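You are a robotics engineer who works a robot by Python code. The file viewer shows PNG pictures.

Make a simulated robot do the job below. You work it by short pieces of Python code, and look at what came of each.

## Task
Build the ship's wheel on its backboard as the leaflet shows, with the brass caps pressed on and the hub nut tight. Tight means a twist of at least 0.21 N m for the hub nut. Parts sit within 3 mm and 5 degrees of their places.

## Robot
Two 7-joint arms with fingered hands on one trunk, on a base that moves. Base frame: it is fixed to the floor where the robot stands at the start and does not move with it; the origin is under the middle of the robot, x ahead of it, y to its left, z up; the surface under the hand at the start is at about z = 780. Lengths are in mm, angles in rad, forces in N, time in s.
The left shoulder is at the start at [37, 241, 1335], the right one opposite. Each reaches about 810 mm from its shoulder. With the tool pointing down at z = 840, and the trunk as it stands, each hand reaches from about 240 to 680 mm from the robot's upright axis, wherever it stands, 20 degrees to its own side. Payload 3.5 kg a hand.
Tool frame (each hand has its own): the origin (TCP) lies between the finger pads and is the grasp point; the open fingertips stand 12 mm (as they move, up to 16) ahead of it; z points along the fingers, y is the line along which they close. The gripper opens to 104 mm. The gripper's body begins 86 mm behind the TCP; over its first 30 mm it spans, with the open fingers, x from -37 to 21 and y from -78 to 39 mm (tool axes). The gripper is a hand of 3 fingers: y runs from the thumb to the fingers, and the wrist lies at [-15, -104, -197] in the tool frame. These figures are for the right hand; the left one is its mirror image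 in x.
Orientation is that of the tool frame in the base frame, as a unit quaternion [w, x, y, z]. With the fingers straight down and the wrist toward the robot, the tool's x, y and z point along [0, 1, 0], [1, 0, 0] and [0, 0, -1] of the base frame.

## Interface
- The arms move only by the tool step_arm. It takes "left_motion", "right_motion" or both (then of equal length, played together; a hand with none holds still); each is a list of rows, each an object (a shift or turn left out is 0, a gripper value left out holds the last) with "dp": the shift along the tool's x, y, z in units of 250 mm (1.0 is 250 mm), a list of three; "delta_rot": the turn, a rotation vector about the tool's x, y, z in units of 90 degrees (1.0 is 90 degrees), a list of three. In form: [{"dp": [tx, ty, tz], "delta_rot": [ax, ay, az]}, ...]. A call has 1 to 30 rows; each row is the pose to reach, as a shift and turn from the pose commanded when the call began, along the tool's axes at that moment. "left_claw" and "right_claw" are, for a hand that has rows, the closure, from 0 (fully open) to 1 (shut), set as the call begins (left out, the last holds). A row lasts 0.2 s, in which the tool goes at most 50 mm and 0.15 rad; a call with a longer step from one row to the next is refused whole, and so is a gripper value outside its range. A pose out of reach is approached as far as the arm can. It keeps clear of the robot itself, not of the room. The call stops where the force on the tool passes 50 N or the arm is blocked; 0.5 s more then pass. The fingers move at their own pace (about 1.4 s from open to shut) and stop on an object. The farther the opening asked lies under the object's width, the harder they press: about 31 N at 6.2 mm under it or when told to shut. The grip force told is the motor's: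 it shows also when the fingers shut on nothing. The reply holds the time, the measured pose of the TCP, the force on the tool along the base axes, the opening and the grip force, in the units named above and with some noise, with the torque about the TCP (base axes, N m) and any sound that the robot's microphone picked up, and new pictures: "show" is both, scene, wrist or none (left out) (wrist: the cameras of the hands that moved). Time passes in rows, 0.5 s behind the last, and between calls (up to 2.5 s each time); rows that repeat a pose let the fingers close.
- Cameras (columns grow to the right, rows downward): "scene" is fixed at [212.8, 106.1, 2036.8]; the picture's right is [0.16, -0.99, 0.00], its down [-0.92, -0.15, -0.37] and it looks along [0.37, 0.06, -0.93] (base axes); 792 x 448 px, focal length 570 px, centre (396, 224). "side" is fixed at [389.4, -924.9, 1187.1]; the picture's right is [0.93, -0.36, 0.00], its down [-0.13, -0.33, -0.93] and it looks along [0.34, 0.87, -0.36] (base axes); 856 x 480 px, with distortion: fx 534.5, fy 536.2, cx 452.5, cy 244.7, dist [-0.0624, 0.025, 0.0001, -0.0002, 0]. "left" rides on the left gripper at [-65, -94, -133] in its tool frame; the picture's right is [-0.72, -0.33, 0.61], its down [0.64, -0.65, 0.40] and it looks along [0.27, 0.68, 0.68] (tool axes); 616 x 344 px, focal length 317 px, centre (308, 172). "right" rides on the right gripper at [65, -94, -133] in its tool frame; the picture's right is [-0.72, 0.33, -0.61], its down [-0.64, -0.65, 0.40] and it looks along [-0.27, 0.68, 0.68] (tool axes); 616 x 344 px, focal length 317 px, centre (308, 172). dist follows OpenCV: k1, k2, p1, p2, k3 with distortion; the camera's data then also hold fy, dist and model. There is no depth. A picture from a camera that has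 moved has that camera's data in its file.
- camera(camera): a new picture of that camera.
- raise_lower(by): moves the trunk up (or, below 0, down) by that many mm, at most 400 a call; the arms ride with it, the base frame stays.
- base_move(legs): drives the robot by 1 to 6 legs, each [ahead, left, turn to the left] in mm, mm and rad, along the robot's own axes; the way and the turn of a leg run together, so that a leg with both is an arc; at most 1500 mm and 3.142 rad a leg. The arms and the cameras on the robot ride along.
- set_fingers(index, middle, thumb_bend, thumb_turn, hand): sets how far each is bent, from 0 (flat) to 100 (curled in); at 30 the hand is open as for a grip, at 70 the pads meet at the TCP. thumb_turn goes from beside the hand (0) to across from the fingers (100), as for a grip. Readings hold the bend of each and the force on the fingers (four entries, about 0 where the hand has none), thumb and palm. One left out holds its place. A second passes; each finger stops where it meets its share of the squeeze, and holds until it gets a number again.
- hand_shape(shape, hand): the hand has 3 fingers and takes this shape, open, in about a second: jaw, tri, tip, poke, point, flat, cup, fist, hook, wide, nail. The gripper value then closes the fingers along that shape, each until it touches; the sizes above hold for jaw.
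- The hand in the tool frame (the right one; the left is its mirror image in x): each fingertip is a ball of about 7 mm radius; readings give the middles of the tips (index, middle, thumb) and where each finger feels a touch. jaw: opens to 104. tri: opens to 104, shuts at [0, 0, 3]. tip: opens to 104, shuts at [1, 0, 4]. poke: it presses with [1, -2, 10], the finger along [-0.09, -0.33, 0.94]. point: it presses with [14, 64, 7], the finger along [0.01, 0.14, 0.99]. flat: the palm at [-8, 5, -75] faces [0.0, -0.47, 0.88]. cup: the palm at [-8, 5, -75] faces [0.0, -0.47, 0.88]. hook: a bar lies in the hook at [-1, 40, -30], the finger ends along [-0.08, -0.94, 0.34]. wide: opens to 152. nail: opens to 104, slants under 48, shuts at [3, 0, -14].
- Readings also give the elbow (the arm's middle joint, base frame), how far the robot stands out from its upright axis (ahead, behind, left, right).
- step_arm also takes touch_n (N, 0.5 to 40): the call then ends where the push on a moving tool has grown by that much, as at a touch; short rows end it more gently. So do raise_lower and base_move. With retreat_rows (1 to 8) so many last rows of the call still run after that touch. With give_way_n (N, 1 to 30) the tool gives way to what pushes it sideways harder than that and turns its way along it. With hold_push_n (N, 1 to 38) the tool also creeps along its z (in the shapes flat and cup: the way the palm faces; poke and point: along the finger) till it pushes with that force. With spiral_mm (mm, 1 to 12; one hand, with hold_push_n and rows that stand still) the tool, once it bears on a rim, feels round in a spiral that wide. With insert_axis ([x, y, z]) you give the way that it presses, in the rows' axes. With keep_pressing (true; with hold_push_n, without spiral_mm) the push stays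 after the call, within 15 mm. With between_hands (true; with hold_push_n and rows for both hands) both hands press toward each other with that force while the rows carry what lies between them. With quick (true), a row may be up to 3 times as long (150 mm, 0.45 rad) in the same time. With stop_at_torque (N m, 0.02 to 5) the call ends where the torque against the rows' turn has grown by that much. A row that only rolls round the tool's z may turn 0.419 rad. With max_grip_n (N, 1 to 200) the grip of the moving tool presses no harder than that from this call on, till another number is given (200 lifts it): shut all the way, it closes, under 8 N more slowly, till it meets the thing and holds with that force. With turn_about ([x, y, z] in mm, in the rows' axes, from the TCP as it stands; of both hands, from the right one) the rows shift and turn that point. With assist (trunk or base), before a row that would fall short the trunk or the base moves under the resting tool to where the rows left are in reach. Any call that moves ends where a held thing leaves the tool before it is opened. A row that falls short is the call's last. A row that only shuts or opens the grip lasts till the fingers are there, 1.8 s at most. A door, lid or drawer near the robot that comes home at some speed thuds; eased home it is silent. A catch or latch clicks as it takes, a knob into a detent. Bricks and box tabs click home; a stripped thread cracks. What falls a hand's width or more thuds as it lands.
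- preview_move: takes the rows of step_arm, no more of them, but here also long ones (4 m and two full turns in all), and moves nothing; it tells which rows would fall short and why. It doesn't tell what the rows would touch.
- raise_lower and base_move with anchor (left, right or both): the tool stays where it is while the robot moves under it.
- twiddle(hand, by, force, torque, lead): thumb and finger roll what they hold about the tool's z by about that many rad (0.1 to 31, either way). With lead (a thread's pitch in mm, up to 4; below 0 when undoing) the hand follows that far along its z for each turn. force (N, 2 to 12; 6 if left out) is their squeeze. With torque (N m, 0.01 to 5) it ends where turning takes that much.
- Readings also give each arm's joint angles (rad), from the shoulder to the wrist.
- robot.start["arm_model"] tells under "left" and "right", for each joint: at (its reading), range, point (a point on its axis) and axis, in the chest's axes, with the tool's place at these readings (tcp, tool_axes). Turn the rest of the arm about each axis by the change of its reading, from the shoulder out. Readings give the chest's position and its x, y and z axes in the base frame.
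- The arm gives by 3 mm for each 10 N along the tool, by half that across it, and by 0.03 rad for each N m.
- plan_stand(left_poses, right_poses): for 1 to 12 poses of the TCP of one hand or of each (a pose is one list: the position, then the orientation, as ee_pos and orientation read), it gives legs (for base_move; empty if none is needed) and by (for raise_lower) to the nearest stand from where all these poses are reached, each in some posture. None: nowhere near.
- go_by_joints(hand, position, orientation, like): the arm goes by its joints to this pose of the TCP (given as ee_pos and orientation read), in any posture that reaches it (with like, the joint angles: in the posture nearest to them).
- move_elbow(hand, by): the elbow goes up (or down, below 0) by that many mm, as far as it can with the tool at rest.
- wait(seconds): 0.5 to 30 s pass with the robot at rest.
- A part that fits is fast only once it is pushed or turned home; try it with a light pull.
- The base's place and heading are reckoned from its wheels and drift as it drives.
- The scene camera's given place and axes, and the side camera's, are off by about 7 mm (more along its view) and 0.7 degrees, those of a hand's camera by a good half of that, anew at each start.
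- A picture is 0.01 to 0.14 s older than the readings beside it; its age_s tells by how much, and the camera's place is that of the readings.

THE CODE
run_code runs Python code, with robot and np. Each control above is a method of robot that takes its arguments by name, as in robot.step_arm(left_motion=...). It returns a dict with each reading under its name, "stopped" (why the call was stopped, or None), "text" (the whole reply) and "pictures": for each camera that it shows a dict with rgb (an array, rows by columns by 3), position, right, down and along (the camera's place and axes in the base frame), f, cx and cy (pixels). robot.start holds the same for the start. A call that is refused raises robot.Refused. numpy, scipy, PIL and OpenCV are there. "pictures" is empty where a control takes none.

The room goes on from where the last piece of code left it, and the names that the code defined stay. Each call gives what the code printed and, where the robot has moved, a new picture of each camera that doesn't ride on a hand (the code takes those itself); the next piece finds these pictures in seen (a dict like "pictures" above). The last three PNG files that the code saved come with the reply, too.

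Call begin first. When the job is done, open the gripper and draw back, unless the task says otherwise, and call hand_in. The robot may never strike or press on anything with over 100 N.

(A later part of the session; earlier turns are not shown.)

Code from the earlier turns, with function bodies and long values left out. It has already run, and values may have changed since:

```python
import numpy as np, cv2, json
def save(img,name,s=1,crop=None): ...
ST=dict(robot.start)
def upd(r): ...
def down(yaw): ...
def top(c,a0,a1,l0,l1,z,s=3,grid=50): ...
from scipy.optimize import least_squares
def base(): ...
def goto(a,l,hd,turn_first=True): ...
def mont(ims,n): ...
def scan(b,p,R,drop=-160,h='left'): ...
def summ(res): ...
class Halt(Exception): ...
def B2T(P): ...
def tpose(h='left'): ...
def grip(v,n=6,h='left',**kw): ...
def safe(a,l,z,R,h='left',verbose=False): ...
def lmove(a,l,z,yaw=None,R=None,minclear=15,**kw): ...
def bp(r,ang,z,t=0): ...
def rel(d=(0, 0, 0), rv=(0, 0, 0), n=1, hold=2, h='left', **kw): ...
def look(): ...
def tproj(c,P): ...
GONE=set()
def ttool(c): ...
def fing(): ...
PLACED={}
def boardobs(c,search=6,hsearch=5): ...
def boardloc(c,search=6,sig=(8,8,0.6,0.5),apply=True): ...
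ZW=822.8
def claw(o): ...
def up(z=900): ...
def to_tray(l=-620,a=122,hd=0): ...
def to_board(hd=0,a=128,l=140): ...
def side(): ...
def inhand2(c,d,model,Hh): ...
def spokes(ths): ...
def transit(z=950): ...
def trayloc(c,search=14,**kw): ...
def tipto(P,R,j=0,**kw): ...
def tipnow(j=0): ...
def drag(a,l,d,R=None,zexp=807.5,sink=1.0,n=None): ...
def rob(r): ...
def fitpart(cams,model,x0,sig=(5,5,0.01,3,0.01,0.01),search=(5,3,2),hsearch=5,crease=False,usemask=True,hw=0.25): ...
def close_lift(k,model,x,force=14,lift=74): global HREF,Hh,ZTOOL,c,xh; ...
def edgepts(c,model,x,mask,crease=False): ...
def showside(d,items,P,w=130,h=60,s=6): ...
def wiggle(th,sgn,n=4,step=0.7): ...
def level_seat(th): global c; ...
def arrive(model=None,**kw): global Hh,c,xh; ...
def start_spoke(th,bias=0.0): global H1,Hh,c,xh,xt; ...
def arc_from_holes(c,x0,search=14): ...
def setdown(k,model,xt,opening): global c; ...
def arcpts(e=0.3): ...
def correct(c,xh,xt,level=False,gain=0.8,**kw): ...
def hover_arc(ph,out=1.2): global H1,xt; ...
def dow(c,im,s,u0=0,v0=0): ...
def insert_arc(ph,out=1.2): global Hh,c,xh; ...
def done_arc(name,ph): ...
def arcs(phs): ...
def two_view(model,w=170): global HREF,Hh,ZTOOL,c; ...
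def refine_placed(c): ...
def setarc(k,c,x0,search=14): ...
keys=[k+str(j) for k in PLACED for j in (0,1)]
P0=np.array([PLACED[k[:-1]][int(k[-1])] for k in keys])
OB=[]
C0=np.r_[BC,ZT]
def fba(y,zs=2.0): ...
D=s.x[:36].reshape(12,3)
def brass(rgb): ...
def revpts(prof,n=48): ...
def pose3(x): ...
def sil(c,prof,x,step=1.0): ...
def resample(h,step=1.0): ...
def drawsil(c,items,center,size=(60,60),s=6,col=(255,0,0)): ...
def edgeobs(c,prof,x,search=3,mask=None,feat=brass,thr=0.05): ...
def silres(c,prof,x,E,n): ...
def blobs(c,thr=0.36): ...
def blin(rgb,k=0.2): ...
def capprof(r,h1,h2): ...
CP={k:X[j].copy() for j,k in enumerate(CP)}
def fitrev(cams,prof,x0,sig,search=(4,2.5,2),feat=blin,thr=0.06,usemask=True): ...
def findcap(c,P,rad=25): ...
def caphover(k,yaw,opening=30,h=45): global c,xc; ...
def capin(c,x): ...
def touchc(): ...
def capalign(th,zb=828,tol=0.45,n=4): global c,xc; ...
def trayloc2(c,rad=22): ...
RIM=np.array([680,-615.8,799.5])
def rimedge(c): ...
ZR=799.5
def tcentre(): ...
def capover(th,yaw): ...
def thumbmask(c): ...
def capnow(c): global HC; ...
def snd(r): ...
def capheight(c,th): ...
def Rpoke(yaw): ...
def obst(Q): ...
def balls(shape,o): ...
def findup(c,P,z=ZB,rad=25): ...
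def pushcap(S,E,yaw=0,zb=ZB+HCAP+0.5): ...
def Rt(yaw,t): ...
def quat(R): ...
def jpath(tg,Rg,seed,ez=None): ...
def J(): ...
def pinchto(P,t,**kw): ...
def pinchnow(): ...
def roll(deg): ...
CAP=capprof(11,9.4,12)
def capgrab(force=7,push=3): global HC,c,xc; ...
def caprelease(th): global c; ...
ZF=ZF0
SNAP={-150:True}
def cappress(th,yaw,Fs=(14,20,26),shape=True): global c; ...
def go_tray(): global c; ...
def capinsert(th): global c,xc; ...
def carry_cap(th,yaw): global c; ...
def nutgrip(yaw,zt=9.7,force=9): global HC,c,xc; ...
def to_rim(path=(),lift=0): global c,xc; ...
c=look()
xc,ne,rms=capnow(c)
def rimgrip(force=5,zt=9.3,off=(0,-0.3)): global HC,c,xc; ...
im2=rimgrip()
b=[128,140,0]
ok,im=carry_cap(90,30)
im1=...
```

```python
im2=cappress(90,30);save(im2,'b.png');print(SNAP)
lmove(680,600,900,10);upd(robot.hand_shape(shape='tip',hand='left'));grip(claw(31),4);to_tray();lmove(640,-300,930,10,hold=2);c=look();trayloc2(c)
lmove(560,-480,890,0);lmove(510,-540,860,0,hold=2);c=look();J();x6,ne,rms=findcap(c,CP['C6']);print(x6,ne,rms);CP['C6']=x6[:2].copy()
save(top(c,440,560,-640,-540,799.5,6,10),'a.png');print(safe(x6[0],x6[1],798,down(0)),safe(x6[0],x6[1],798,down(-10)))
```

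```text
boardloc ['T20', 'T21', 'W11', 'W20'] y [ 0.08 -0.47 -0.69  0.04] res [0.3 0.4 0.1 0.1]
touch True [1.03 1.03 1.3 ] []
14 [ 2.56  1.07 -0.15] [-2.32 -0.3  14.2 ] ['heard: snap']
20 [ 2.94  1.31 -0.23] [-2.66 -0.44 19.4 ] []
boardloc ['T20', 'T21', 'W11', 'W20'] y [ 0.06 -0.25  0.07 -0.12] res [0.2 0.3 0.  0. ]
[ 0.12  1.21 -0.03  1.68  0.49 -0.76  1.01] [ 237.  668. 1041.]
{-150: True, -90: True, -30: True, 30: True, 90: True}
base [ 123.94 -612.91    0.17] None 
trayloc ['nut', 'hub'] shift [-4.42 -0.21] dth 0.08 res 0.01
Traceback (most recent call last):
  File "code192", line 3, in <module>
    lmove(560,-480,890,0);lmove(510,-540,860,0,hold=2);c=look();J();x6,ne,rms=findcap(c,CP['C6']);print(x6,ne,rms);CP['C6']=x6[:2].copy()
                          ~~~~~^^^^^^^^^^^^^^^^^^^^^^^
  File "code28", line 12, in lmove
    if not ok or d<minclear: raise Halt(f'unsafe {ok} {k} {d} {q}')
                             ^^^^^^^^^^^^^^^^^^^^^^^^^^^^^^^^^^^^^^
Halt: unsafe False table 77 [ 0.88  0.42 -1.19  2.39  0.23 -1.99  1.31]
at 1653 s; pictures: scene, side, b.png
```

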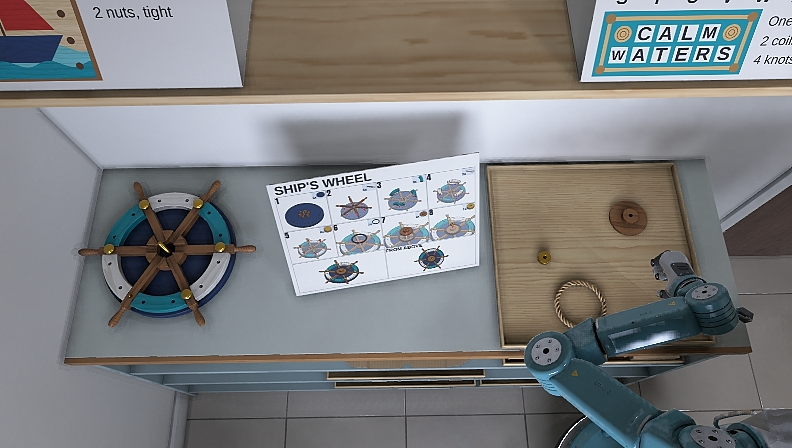

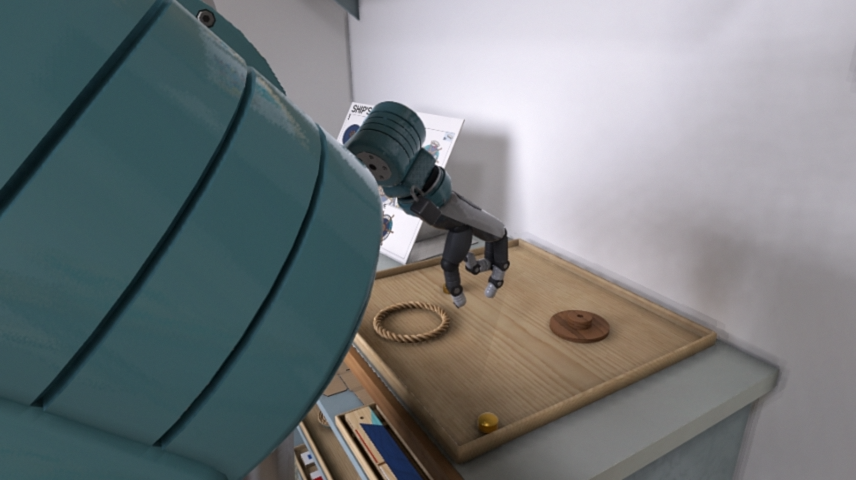

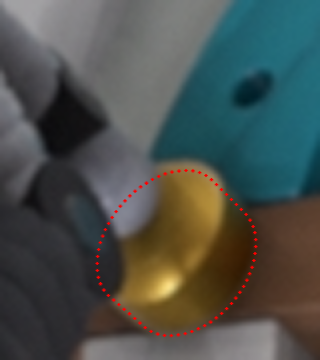

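```python
print(B2T(np.array([389.4,-924.9,1187.1])),base())
for b in ([124,-613,0],[60,-613,0],[60,-680,0],[40,-600,0]):
    print(b,[summ(scan(b,[510,-590,z],down(yaw))) for z,yaw in ((798,0),(845,0),(798,-20))],'|',summ(scan(b,[680,-615,810],down(-90))),'|',summ(scan(b,[600,-615,810],down(-90))))
```

```text
[ 219.06 -980.33 1187.1 ] [ 127.96 -612.34    0.1 ]
[124, -613, 0] ['ez1075 m0.42 q4=2.1 table66 (worst table66)', 'ez1125 m0.33 q4=2.2 table113 (worst table110)', 'ez975 m0.37 q4=2.1 table66 (worst table66)'] | ez1075 m0.60 q4=0.9 table78 (worst table78) | ez1075 m0.80 q4=1.5 table78 (worst table78)
[60, -613, 0] ['ez1075 m0.56 q4=1.9 table66 (worst table66)', 'ez1125 m0.52 q4=2.0 table113 (worst table113)', 'ez975 m0.57 q4=1.9 table66 (worst table66)'] | - | ez1075 m0.65 q4=1.1 table78 (worst table78)
[60, -680, 0] ['ez1025 m0.47 q4=2.0 table66 (worst table66)', 'ez1025 m0.38 q4=2.1 table113 (worst table113)', 'ez975 m0.46 q4=2.1 table66 (worst table66)'] | - | ez1075 m0.82 q4=1.2 table78 (worst table78)
[40, -600, 0] ['ez1075 m0.60 q4=1.8 table66 (worst table66)', 'ez1125 m0.59 q4=1.9 table113 (worst table113)', 'ez1025 m0.67 q4=1.8 table66 (worst table66)'] | - | ez1075 m0.54 q4=0.9 table78 (worst table78)
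at 1653 s; pictures: none, as the robot has not moved
```

```python
def rimedge(c):
    im=top(c,int(RIM[0])-50,int(RIM[0])-10,-630,-605,799.5,4,0).astype(float);f=(im[...,0]-im[...,2]).mean(0);g=f[:-6]-f[6:];j=g.argmax();w=np.maximum(g-0.6*g[j],0)
    return -605-((w*np.arange(len(g))).sum()/w.sum()+3)/4
RIM[0]=610
r=upd(robot.move_elbow(hand='left',by=1085-B2T(np.array(ST['left_elbow']))[2]));J();goto(85,-613,0)
lmove(510,-545,860,0,hold=2);c=look();J();x6,ne,rms=findcap(c,CP['C6']);print(x6,ne,rms);CP['C6']=x6[:2].copy()
save(top(c,440,560,-640,-540,799.5,6,10),'a.png');print(safe(x6[0],x6[1],798,down(0)))
```

```text
[ 1.44  0.75 -1.51  2.38  0.65 -1.64  1.57] [ 438. -183. 1080.]
base [  83.87 -612.12   -0.02] None 
[ 1.38  0.5  -1.58  2.26  0.56 -1.73  1.67] [ 426. -253. 1050.]
[ 503.04 -591.54  785.6     0.     -0.  ] 109 0.4784886968671011
(True, 'table', 66, array([ 1.27,  0.34, -1.68,  2.07,  0.41, -1.67,  1.73]))
at 1657 s; pictures: scene, side, a.png
```

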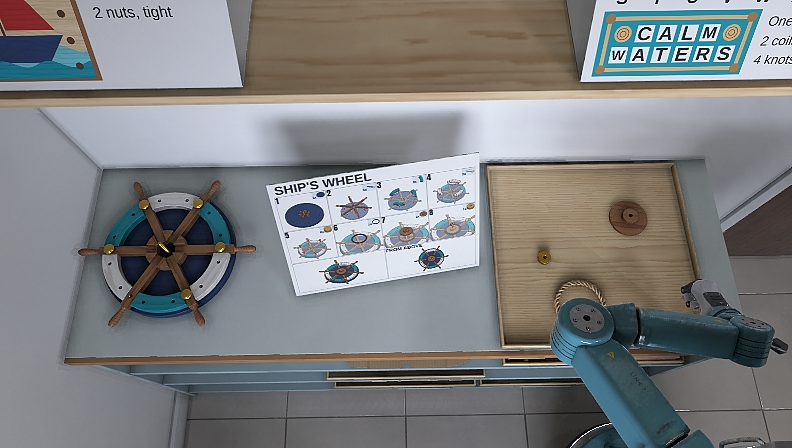

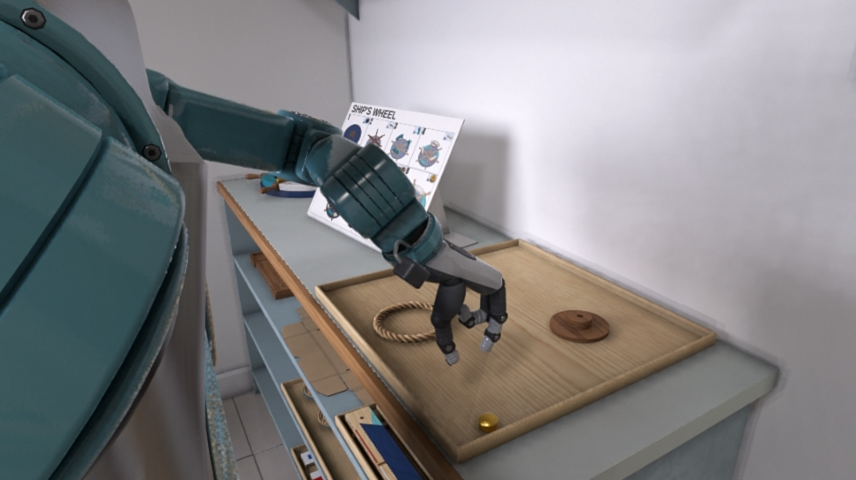

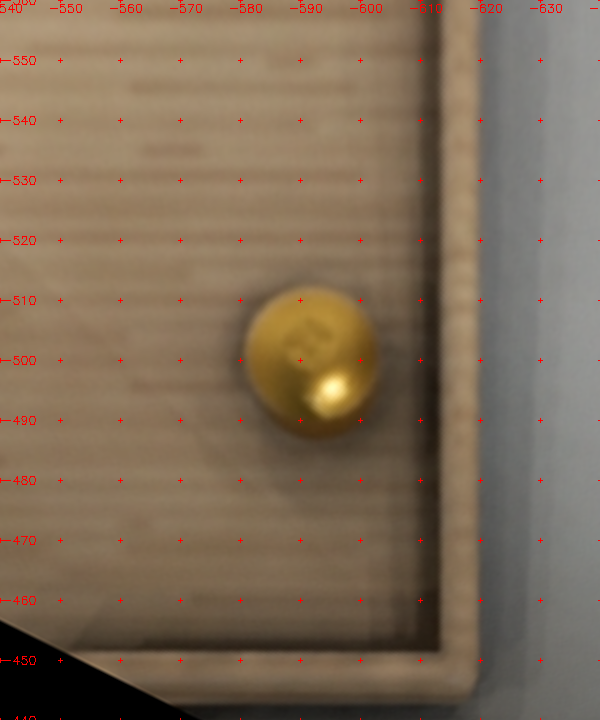

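```python
caphover('C6',-10,opening=31);im=capgrab(force=5,push=2);GONE.add('C6')
p=tpose()[0];rel((0,0,ZF+12.3+3.5-p[2]),hold=0)
im1=to_rim([(560,-560,802.5,-30),(605,-560,802.5,-90)]);im2=rimgrip();save(np.hstack([im,im1,im2]),'a.png');J()
```

```text
cap C6 [ 503.22 -591.12] d [0.18 0.42] 95 0.42
in tool [ 0.2  -1.05 32.27] 86 0.34
tips [[0.1, 22.2, 3.8], [8.7, -4.3, -47.9], [0.2, -23.4, 3.3]] ff [1.4, 0.0, 0.1, 0.0, 1.3, 0.0] open 29.8 grip 0.1
tips [[0.6, 15.0, 3.8], [9.1, -2.8, -56.3], [0.8, -17.3, 3.2]] ff [7.9, 0.1, 0.0, 0.0, 5.4, 0.0] open 16.8 grip 4.3
held [ 0.76 -0.39 14.04] 78 0.31
lifted [ 0.66 -0.52 14.04] [ 0.32 -0.88] 79 0.31 None
tips [[0.6, 15.0, 3.8], [8.2, -3.6, -56.4], [0.8, -17.3, 3.2]] ff [5.3, 0.0, 0.0, 0.0, 5.2, 0.0] open 16.8 grip 5.3
rim centre -615.9 cap [ 608.76 -616.8   803.  ] [ 0.24 -0.81 14.04]
off 0.05389214068259207
True [ 609.93 -615.43  812.7 ]
off 0.2288081397047108 [ 610.14 -615.96  798.37   -3.95   -2.2 ]
on rim [-0.72 -1.39 11.67] 95 0.26
on rim [ 0.62  0.19 10.39] 97 0.26
on rim [ 0.67 -0.39  9.65] 96 0.21
tips [[-0.3, 13.7, 3.6], [8.6, -2.6, -56.1], [0.2, -18.5, 3.5]] ff [4.9, 0.0, 0.0, 0.0, 4.9, 0.1] open 18.0 grip 4.3
held [ 1.17 -1.24  9.55] 80 0.21 [[-1.2, 8.2, 3.9], None, [0.9, -12.3, 2.3]]
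[ 1.05 -1.19  9.55] [ 0.12 -0.28]
tips [[-0.3, 13.7, 3.6], [8.6, -2.6, -56.1], [0.2, -18.5, 3.5]] ff [4.9, 0.1, 0.1, 0.1, 4.8, 0.0] open 18.0 grip 4.9
[ 1.55  0.33 -1.71  1.3   1.91 -0.82 -0.81] [ 453. -301. 1091.]
at 1680 s; pictures: scene, side, a.png
```

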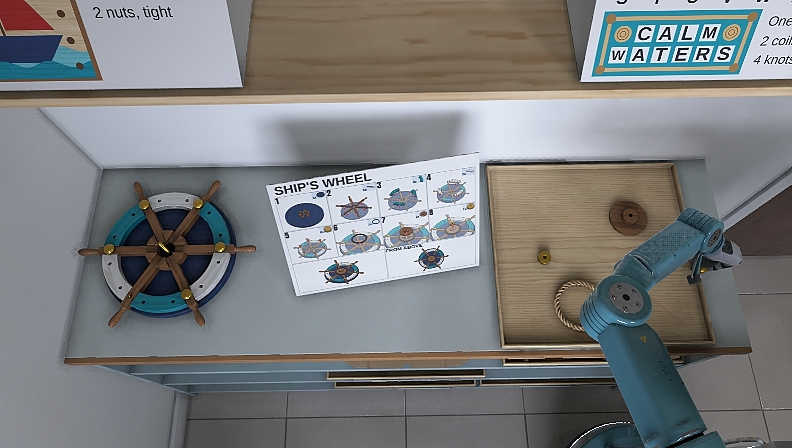

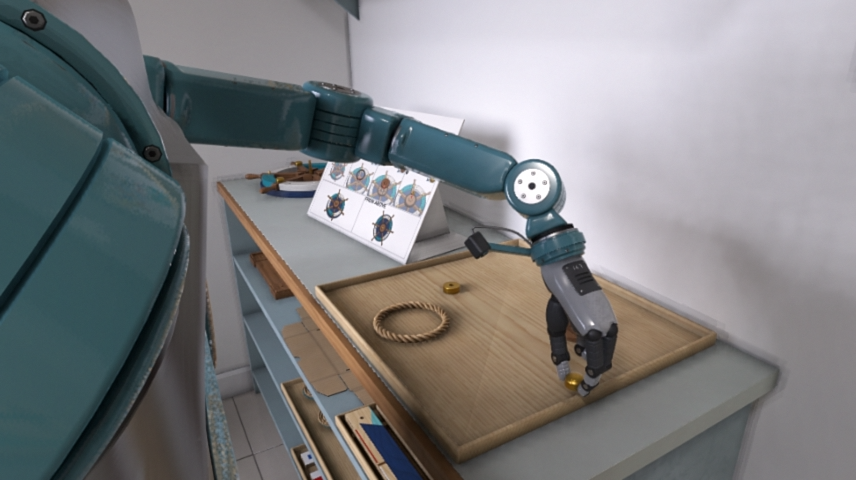

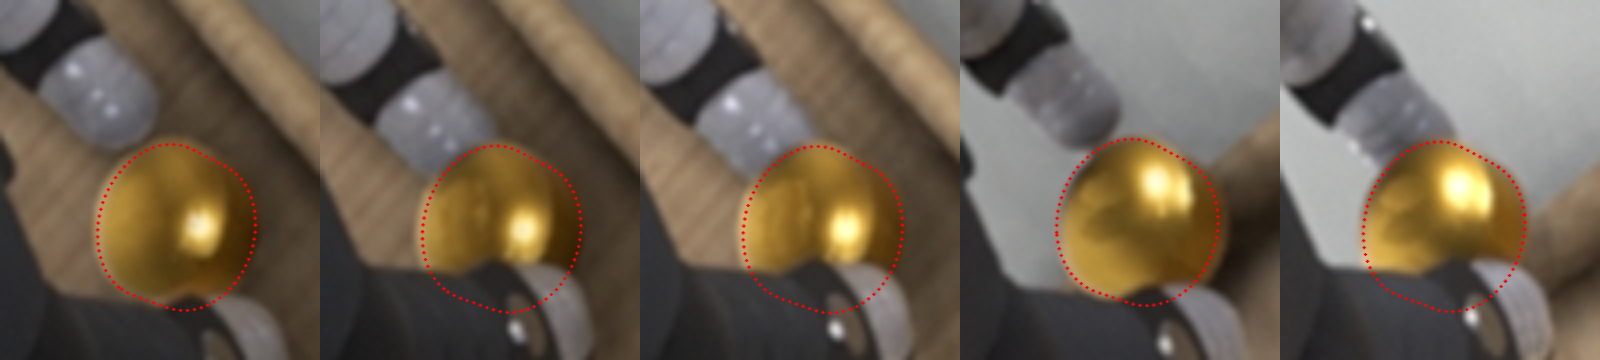

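```python
def elbow(z):
    dz=z-B2T(np.array(ST['left_elbow']))[2]
    if abs(dz)>15: upd(robot.move_elbow(hand='left',by=float(dz)))
    J()
lmove(600,-480,860,-50);up(930);lmove(600,-350,940,0);elbow(1040);to_board(a=95,l=125);J()
lmove(630,590,890,0,hold=2);c=look();boardloc(c,14);c=look();boardloc(c,4);capnow(c);fing();elbow(1020)
im=capover(150,25);capalign(150,827.3,tol=0.5);ok=capinsert(150);J();print(ok)
im=np.hstack([cv2.resize(im,(396,360)),drawsil(c,[(CAP,xc)],(330,232),(100,90),4)])
if ok: im=np.hstack([im,caprelease(150)])
save(im,'a.png')
```

```text
[ 1.05  0.97 -0.77  2.13  0.84 -1.52  0.88] [ 322. -135. 1047.]
base [ 90.64 116.55   0.15] None 
[ 0.99  1.1  -0.72  2.32  0.88 -1.54  0.96] [ 297.  623. 1062.]
boardloc ['T10', 'T11', 'W30', 'W31', 'W21'] y [-3.23  2.34 -0.34  0.23] res [0.2 0.1 0.1 0.  0.1]
boardloc ['T10', 'T11', 'W30', 'W31', 'W21'] y [-0.02  0.   -0.33  0.01] res [0.2 0.  0.1 0.  0.1]
tips [[-0.1, 15.5, 4.3], [8.0, -3.6, -56.8], [1.4, -17.1, 2.4]] ff [5.1, 0.0, 0.0, 0.0, 5.0, 0.0] open 15.3 grip 4.6
[ 0.56  1.06 -0.17  1.67  1.   -1.22  0.17] [ 258.  623. 1017.]
boardloc ['T30', 'T31', 'T20', 'T21', 'W20'] y [-0.47 -0.84  0.51  0.01] res [1.4 0.2 0.2 0.2 0.2]
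boardloc ['T30', 'T31', 'T20', 'T21'] y [-0.11 -0.47 -0.24 -0.09] res [1.1 0.2 0.1 0.2]
err [-0.61  0.67 -1.87] HC [ 0.58 -0.99  9.55] 71 0.27
boardloc ['T30', 'T31', 'T20', 'T21'] y [-0.77  0.48  0.4   0.02] res [0.8 0.2 0.3 0.1]
err [ 0.49 -0.44 -0.9 ] HC [ 0.59 -0.97  9.55] 71 0.28
boardloc ['T30', 'T31', 'T20', 'T21'] y [ 0.58  0.32  0.21 -0.09] res [0.1 0.7 0.3 0.1]
err [-0.55  0.34 -0.94] HC [ 0.56 -0.95  9.55] 70 0.32
boardloc ['T30', 'T31', 'T20', 'T21'] y [ 0.09 -0.05  0.2   0.01] res [0.1 0.8 0.3 0.2]
err [-0.44  0.18 -0.96] HC [ 0.64 -0.96  9.55] 71 0.31
boardloc ['T30', 'T31', 'T20', 'T21'] y [ 0.3   0.35  0.42 -0.01] res [0.2 0.7 0.3 0.1]
cap-pin [1.33 1.1  5.63] [3.15 1.74] [ 1.85 -0.41  1.9 ] [] tool z 830.6
[ 0.06  1.11  0.12  1.79  0.74 -1.13  0.65] [ 188.  633. 1016.]
True
[]
boardloc ['T30', 'T31', 'T20', 'T21', 'W10', 'W20'] y [-0.3  -0.34  0.8   0.1 ] res [1.1 0.1 0.1 0.2 0.3 0.4]
at 1704 s; pictures: scene, side, a.png
```

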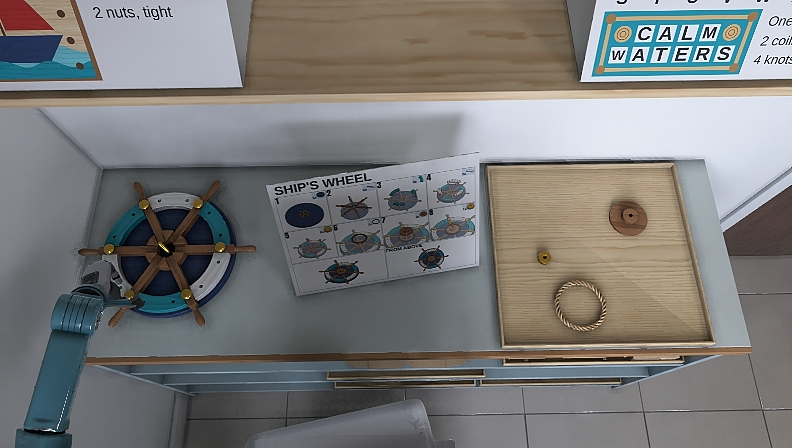

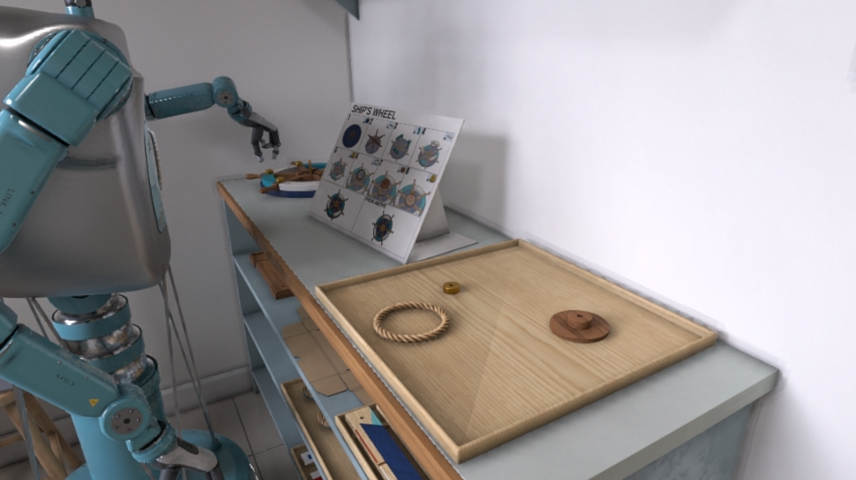

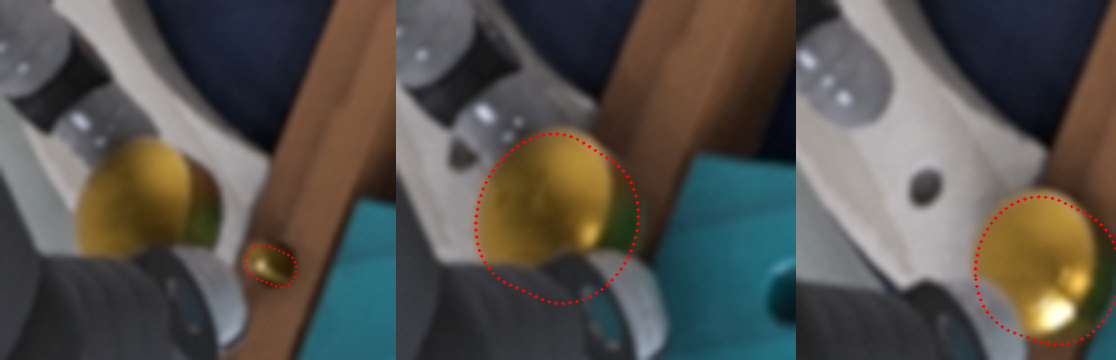

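```python
im2=cappress(150,25);save(im2,'b.png');print(SNAP)
HV=[]
for (a,l,z,yaw) in [(620,630,900,10),(640,620,880,40),(650,620,880,-30)]:
    lmove(a,l,z,yaw,hold=2);c=look();boardloc(c,4);HV.append(c)
J();save(np.hstack([top(c,604,744,518,658,ZW,4,20) for c in HV]),'a.png')
```

```text
boardloc ['T30', 'T31', 'T20', 'T21', 'W20', 'W21'] y [-0.05 -0.07  0.34  0.17] res [1.6 0.  0.4 0.2 0.2 0.2]
touch True [1.33 1.99 1.75] []
14 [2.39 1.06 1.38] [-1.74 -0.43 14.1 ] ['heard: snap']
20 [2.62 1.12 1.3 ] [-3.01 -0.14 19.2 ] []
boardloc ['T30', 'T31', 'T20', 'T21', 'W20', 'W21'] y [ 0.17 -0.65 -0.15 -0.09] res [0.2 1.1 0.6 0.4 0.3 0.1]
[-0.22  0.89  0.47  2.    0.53 -0.9   0.65] [128. 605. 973.]
{-150: True, -90: True, -30: True, 30: True, 90: True, 150: True}
boardloc ['T10', 'T11', 'T30', 'T21', 'W20', 'W21'] y [ 1.91  0.73  0.94 -0.04] res [0.  0.1 2.3 0.3 0.3 0.1]
boardloc ['T10', 'T21', 'W10', 'W20', 'W21'] y [-1.34  0.63  1.04 -0.27] res [0.2 0.5 1.4 0.1 0.1]
boardloc ['T10', 'T11', 'T30', 'W30', 'W31', 'W21'] y [-0.23 -0.92  0.12  0.22] res [0.1 0.1 2.7 0.1 0.1 0.1]
[ 0.85  1.   -0.3   1.17  1.4  -1.29 -0.74] [ 301.  611. 1034.]
at 1721 s; pictures: scene, side, b.png, a.png
```

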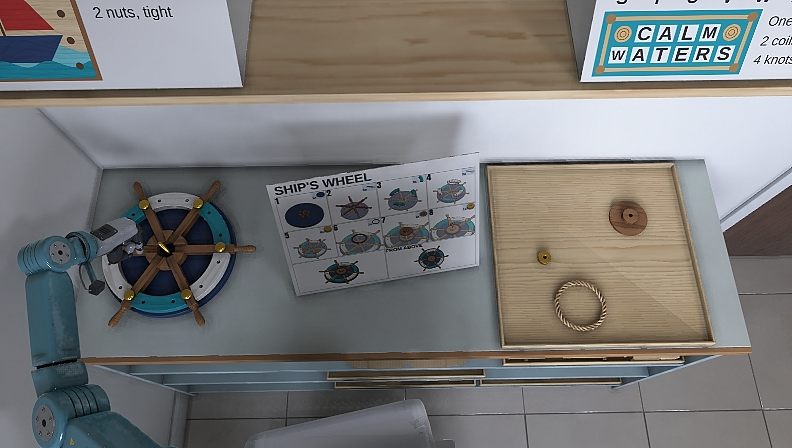

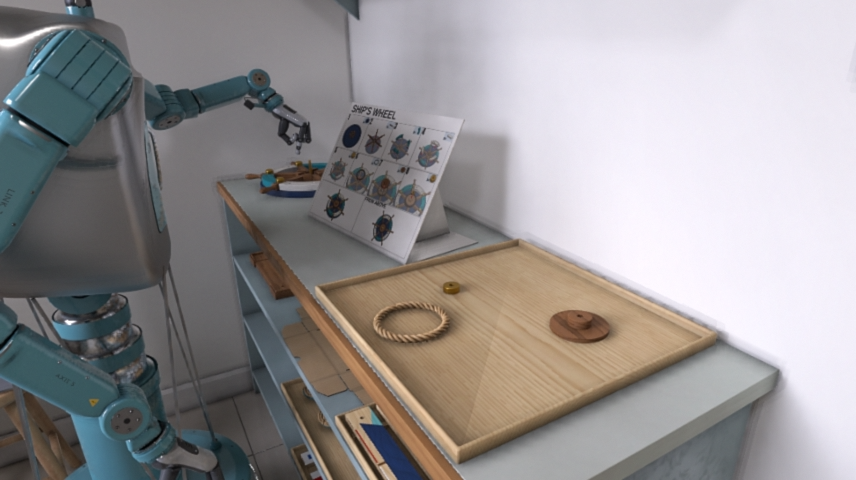

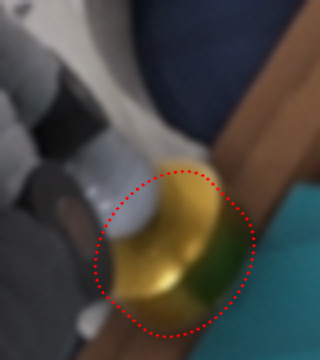

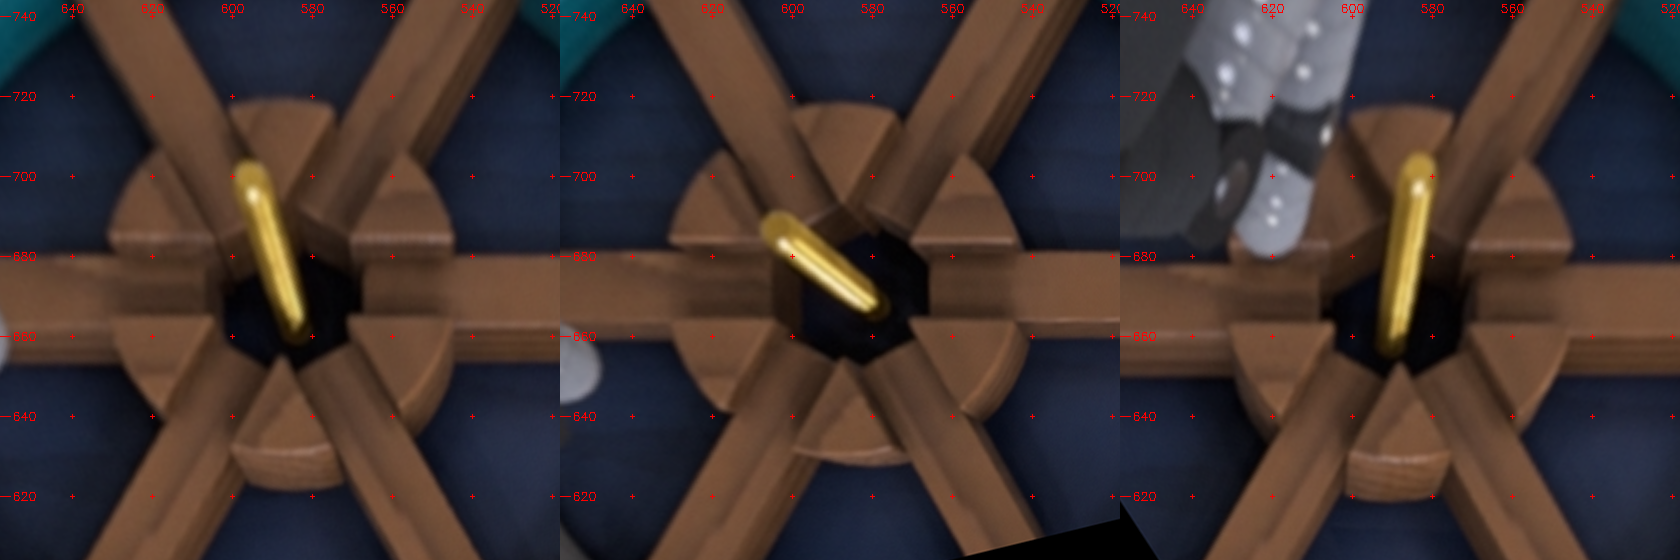

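```python
upd(robot.hand_shape(shape='jaw',hand='left'));grip(claw(60),4)
SV=[]
for (a,l,z,yaw) in [(600,640,890,10),(620,600,890,-80),(560,620,880,-20),(530,620,870,30),(570,570,890,0)]:
    try: lmove(a,l,z,yaw,hold=2)
    except Halt as e: print(e);continue
    c=look();boardloc(c,4,apply=False);SV.append(c)
J()
def bundle():
    global P0,OB,D
    P0=np.array([PLACED[k[:-1]][int(k[-1])] for k in keys]);OB=[]
    for i,c in enumerate(SV):
        for k,P,uv in boardobs(c,4,4):
            if isinstance(k,str): OB.append((i,keys.index(k),uv))
    s=least_squares(fba,np.zeros(36+6*len(SV)),loss='soft_l1');D=s.x[:36].reshape(12,3)
    for k,d,P,j in zip(keys,D,P0,range(12)):
        Q=P+d-C0;print(k,d.round(2),'r %.1f ang %.1f z %.1f'%(np.hypot(*Q[:2]),np.degrees(np.arctan2(Q[1],Q[0])),Q[2]),sum(o[1]==j for o in OB))
bundle()
d=side();save(np.hstack([drawsil(d,[],tproj(d,bp(110,180,815))[0],(70,50),10),drawsil(SV[-2],[],tproj(SV[-2],bp(125,190,815))[0],(175,125),4)]),'a.png')
```

```text
boardloc ['T10', 'T11', 'T30', 'T31', 'T21', 'W30', 'W20', 'W21'] y [-0.4   0.06 -0.12  0.05] res [0.3 0.5 1.3 0.3 0.4 0.3 0.1 0. ]
boardloc ['T30', 'T31', 'W30', 'W31'] y [1.03 0.99 0.37 0.03] res [1.1 0.1 0.1 0.1]
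boardloc ['T10', 'T11', 'T30', 'T31', 'W30', 'W31', 'W21'] y [0.34 0.26 0.07 0.08] res [0.3 0.1 1.1 0.3 0.1 0.2 0.3]
boardloc ['T30', 'T31', 'T20', 'T21', 'W31'] y [ 0.28  0.83 -0.03  0.02] res [0.9 0.1 0.2 0.1 0.8]
boardloc ['T10', 'T11', 'T30', 'W30', 'W31', 'W21'] y [0.   1.47 0.11 0.06] res [0.1 0.  1.1 0.1 0.2 0.3]
[-0.1   1.61  0.04  1.96  1.18 -0.76  0.57] [ 205.  664. 1149.]
T10 [-0.1   0.36  0.23] r 124.2 ang -44.6 z 0.2 3
T11 [ 0.32  0.31 -0.01] r 123.6 ang -74.7 z -0.1 3
T30 [-0.43 -0.02 -0.27] r 125.4 ang -165.4 z -0.3 5
T31 [ 0.26  0.14 -0.48] r 125.6 ang 164.7 z -0.4 4
T20 [0.03 0.01 0.25] r 125.8 ang 75.2 z 0.3 1
T21 [ 0.07 -0.16 -0.04] r 124.4 ang 45.1 z -0.2 2
W10 [ 0. -0.  0.] r 124.8 ang 134.8 z 0.2 0
W11 [-0.  0. -0.] r 125.7 ang 105.1 z 0.4 0
W30 [0.03 0.14 0.25] r 125.4 ang -105.0 z 0.3 4
W31 [0.2  0.25 0.09] r 124.9 ang -134.9 z 0.1 4
W20 [-0.02  0.17  0.14] r 125.3 ang 14.9 z 0.3 1
W21 [0.04 0.13 0.11] r 125.3 ang -15.0 z 0.3 3
at 1735 s; pictures: scene, side, a.png
```

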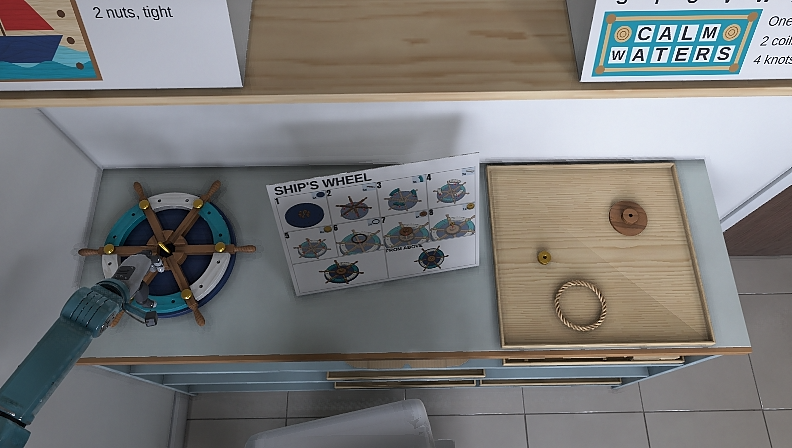

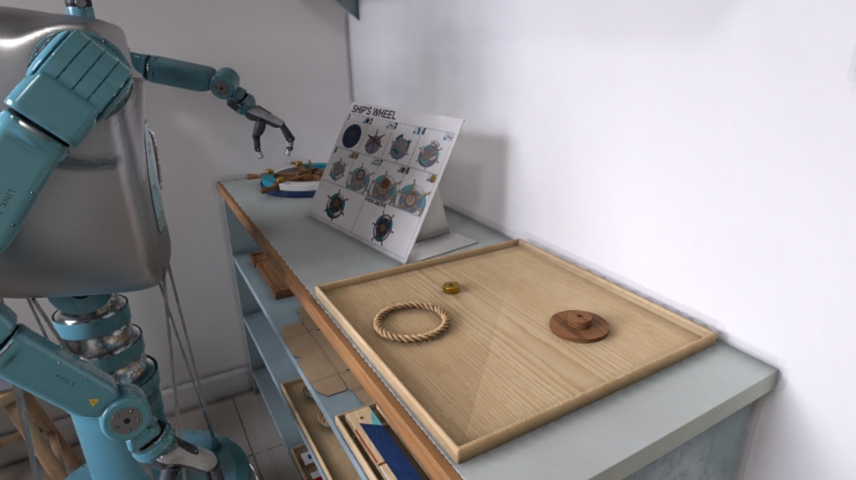

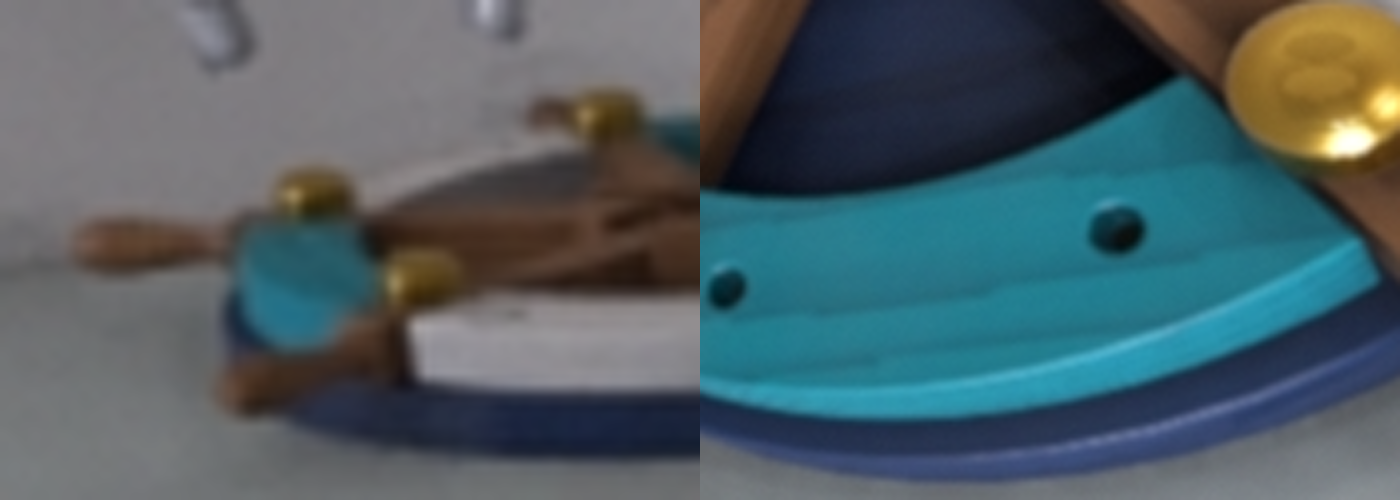

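```python
for k,d_,P in zip(keys,D,P0): PLACED[k[:-1]][int(k[-1])]=P+d_*[1,1,0.3]
elbow(1030);lmove(620,560,910,0);J();to_tray(a=90);lmove(620,-290,940,10,hold=2);c=look();trayloc2(c);J()
RV=[]
for (a,l,z,yaw) in [(540,-270,900,0),(560,-300,880,-30),(500,-300,890,25)]:
    try: lmove(a,l,z,yaw,hold=2)
    except Halt as e: print(e);continue
    RV.append(look())
J();save(np.hstack([top(c,455,615,-422,-262,ZF+5.5,3,20) for c in RV]),'a.png');save(mont([c['rgb'] for c in RV],2),'b.png')
```

```text
[-0.1   1.61  0.04  1.96  1.18 -0.76  0.57] [ 205.  664. 1149.]
[-0.5   1.98  0.27  1.81  1.35 -0.52  0.7 ] [ 272.  637. 1230.]
base [  84.4  -612.75   -0.21] None 
trayloc ['nut', 'hub'] shift [-8.97  0.45] dth 0.00 res 0.10
[-0.61  2.23  0.51  2.02  1.09 -0.8   1.44] [ 331. -143. 1270.]
unsafe False table 158 [-0.75  1.98  0.55  2.49  0.71 -1.3   1.94]
[-0.5   2.13  0.14  2.1   1.16 -0.24  0.67] [ 298. -118. 1260.]
at 1745 s; pictures: scene, side, a.png, b.png
```

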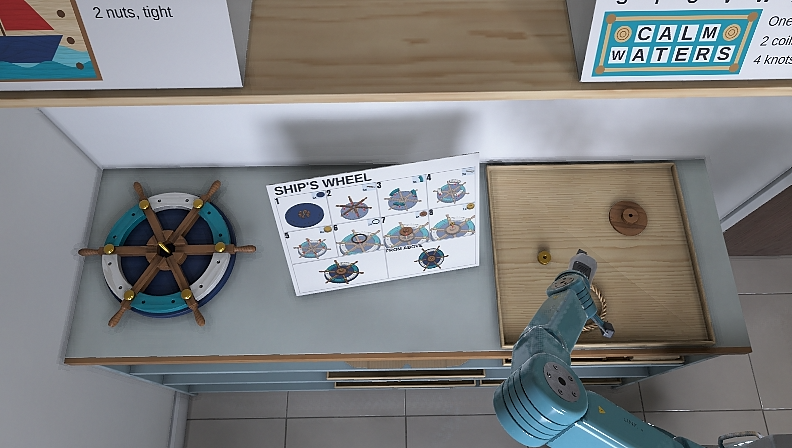

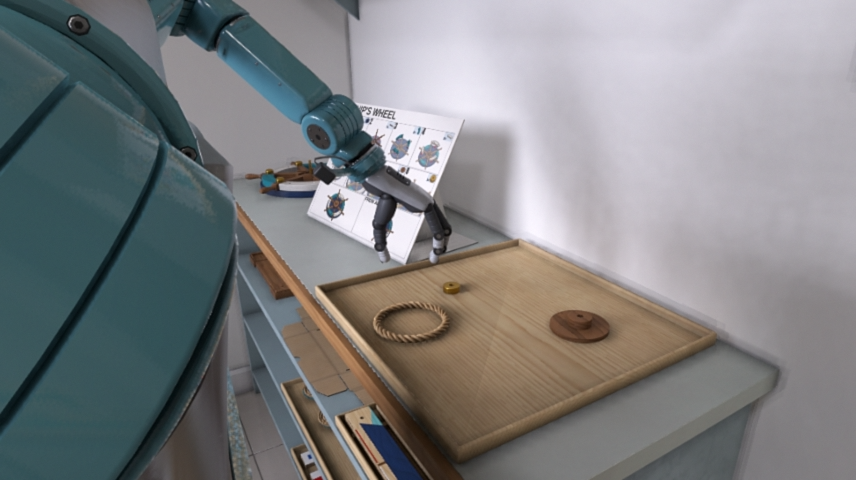

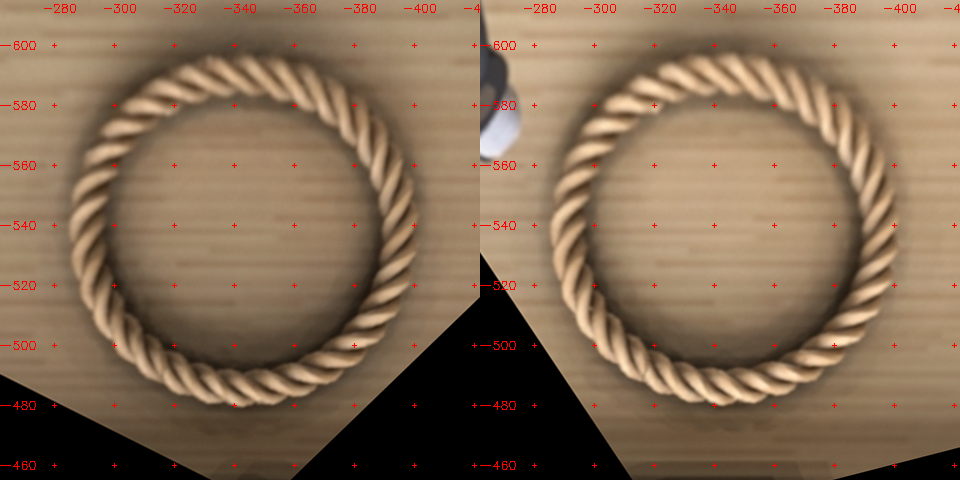

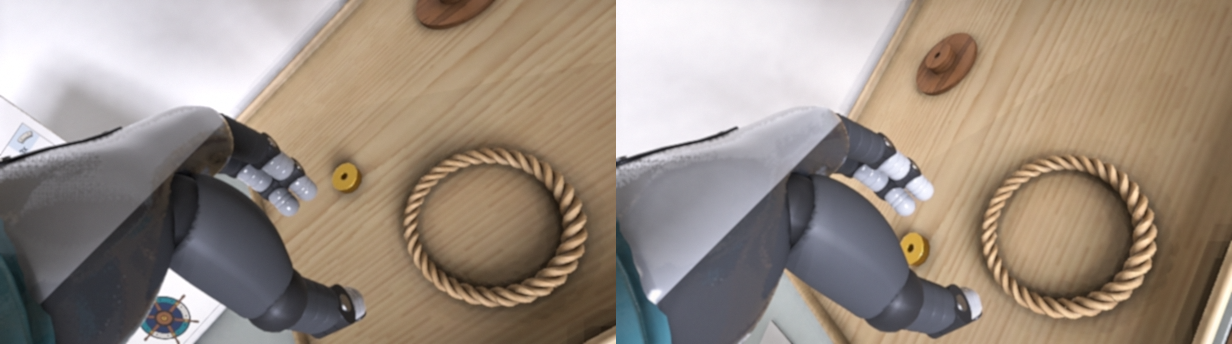

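```python
b=base();lmove(b[0]+470,b[1]+400,900,0);J();lmove(b[0]+410,b[1]+470,890,0);J()
if ST['left_joint angles'][1]>1.45: lmove(b[0]+370,b[1]+480,880,0);J()
for k in range(2):
    r=upd(robot.move_elbow(hand='left',by=-70));J()
lmove(b[0]+470,b[1]+380,890,0);J();lmove(600,-330,890,0);J();elbow(1030)
```

```text
[-0.2   1.86  0.01  2.11  1.05 -0.63  0.96] [ 231.  -84. 1217.]
[ 0.27  2.02 -0.69  2.11  1.06 -0.3   0.88] [ 184.  -97. 1264.]
[ 0.44  2.06 -0.95  2.17  0.92 -0.22  0.94] [ 159.  -95. 1272.]
[ 1.03  1.94 -1.32  2.16  1.2  -0.48  0.52] [ 115.  -81. 1209.]
[ 1.67  1.93 -1.78  2.16  1.21 -0.7   0.36] [  96.  -81. 1152.]
[ 1.68  1.49 -1.73  2.14  0.96 -0.91  0.87] [ 223.  -74. 1143.]
[ 1.72  1.17 -1.78  2.13  0.84 -1.07  1.18] [ 316. -108. 1144.]
[ 0.86  1.03 -0.73  2.13  0.74 -1.38  0.85] [ 299. -125. 1034.]
at 1756 s; pictures: scene, side
```

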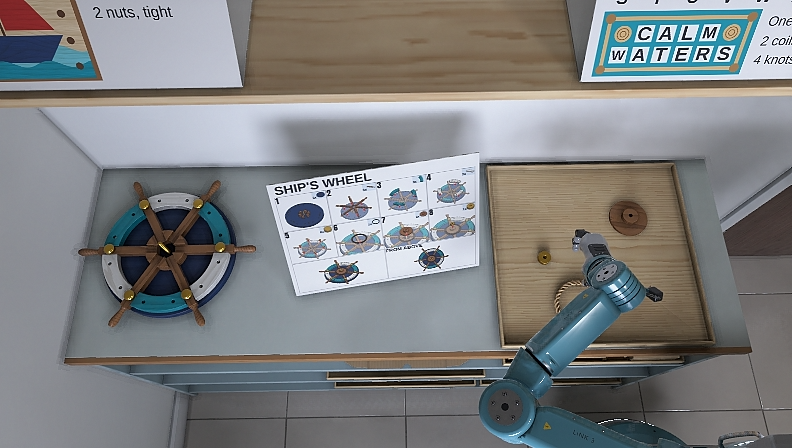

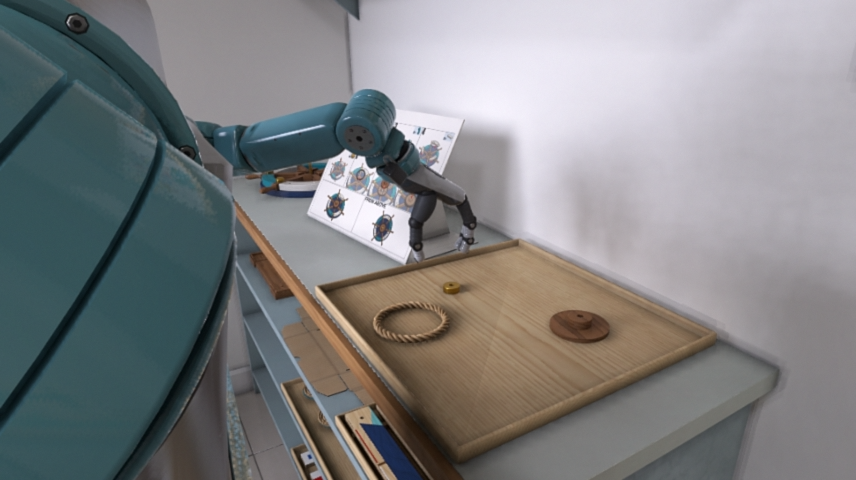

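```python
lmove(600,-450,870,-20);upd(robot.hand_shape(shape='wide',hand='left'));fing();ims=[]
for v in (0.1,0.18,0.26):
    grip(v,5);fing();d=side();p,R=tpose();ims.append(drawsil(d,[],tproj(d,p+[0,0,35])[0],(160,120),3))
save(np.hstack(ims),'a.png');c=look();save(c['rgb'],'b.png')
```

```text
tips [[-6.3, 81.4, -13.2], [11.4, 80.0, -11.2], [-0.2, -82.6, -13.2]] ff [0.0, 0.1, 0.1, 0.0, 0.0, 0.0] open 149.0 grip 0.0
tips [[-6.2, 74.9, -8.4], [10.6, 74.2, -7.1], [0.7, -76.2, -7.9]] ff [0.0, 0.1, 0.1, 0.0, 0.0, 0.0] open 137.6 grip 0.1
tips [[-6.0, 69.5, -4.4], [10.5, 69.0, -2.8], [0.2, -68.6, -3.7]] ff [0.0, 0.0, 0.0, 0.0, 0.1, 0.0] open 126.1 grip 0.1
tips [[-6.0, 62.7, 1.6], [11.1, 63.3, 2.4], [0.0, -63.3, -1.3]] ff [0.0, 0.0, 0.0, 0.0, 0.0, 0.0] open 113.5 grip 0.1
at 1764 s; pictures: scene, side, a.png, b.png
```

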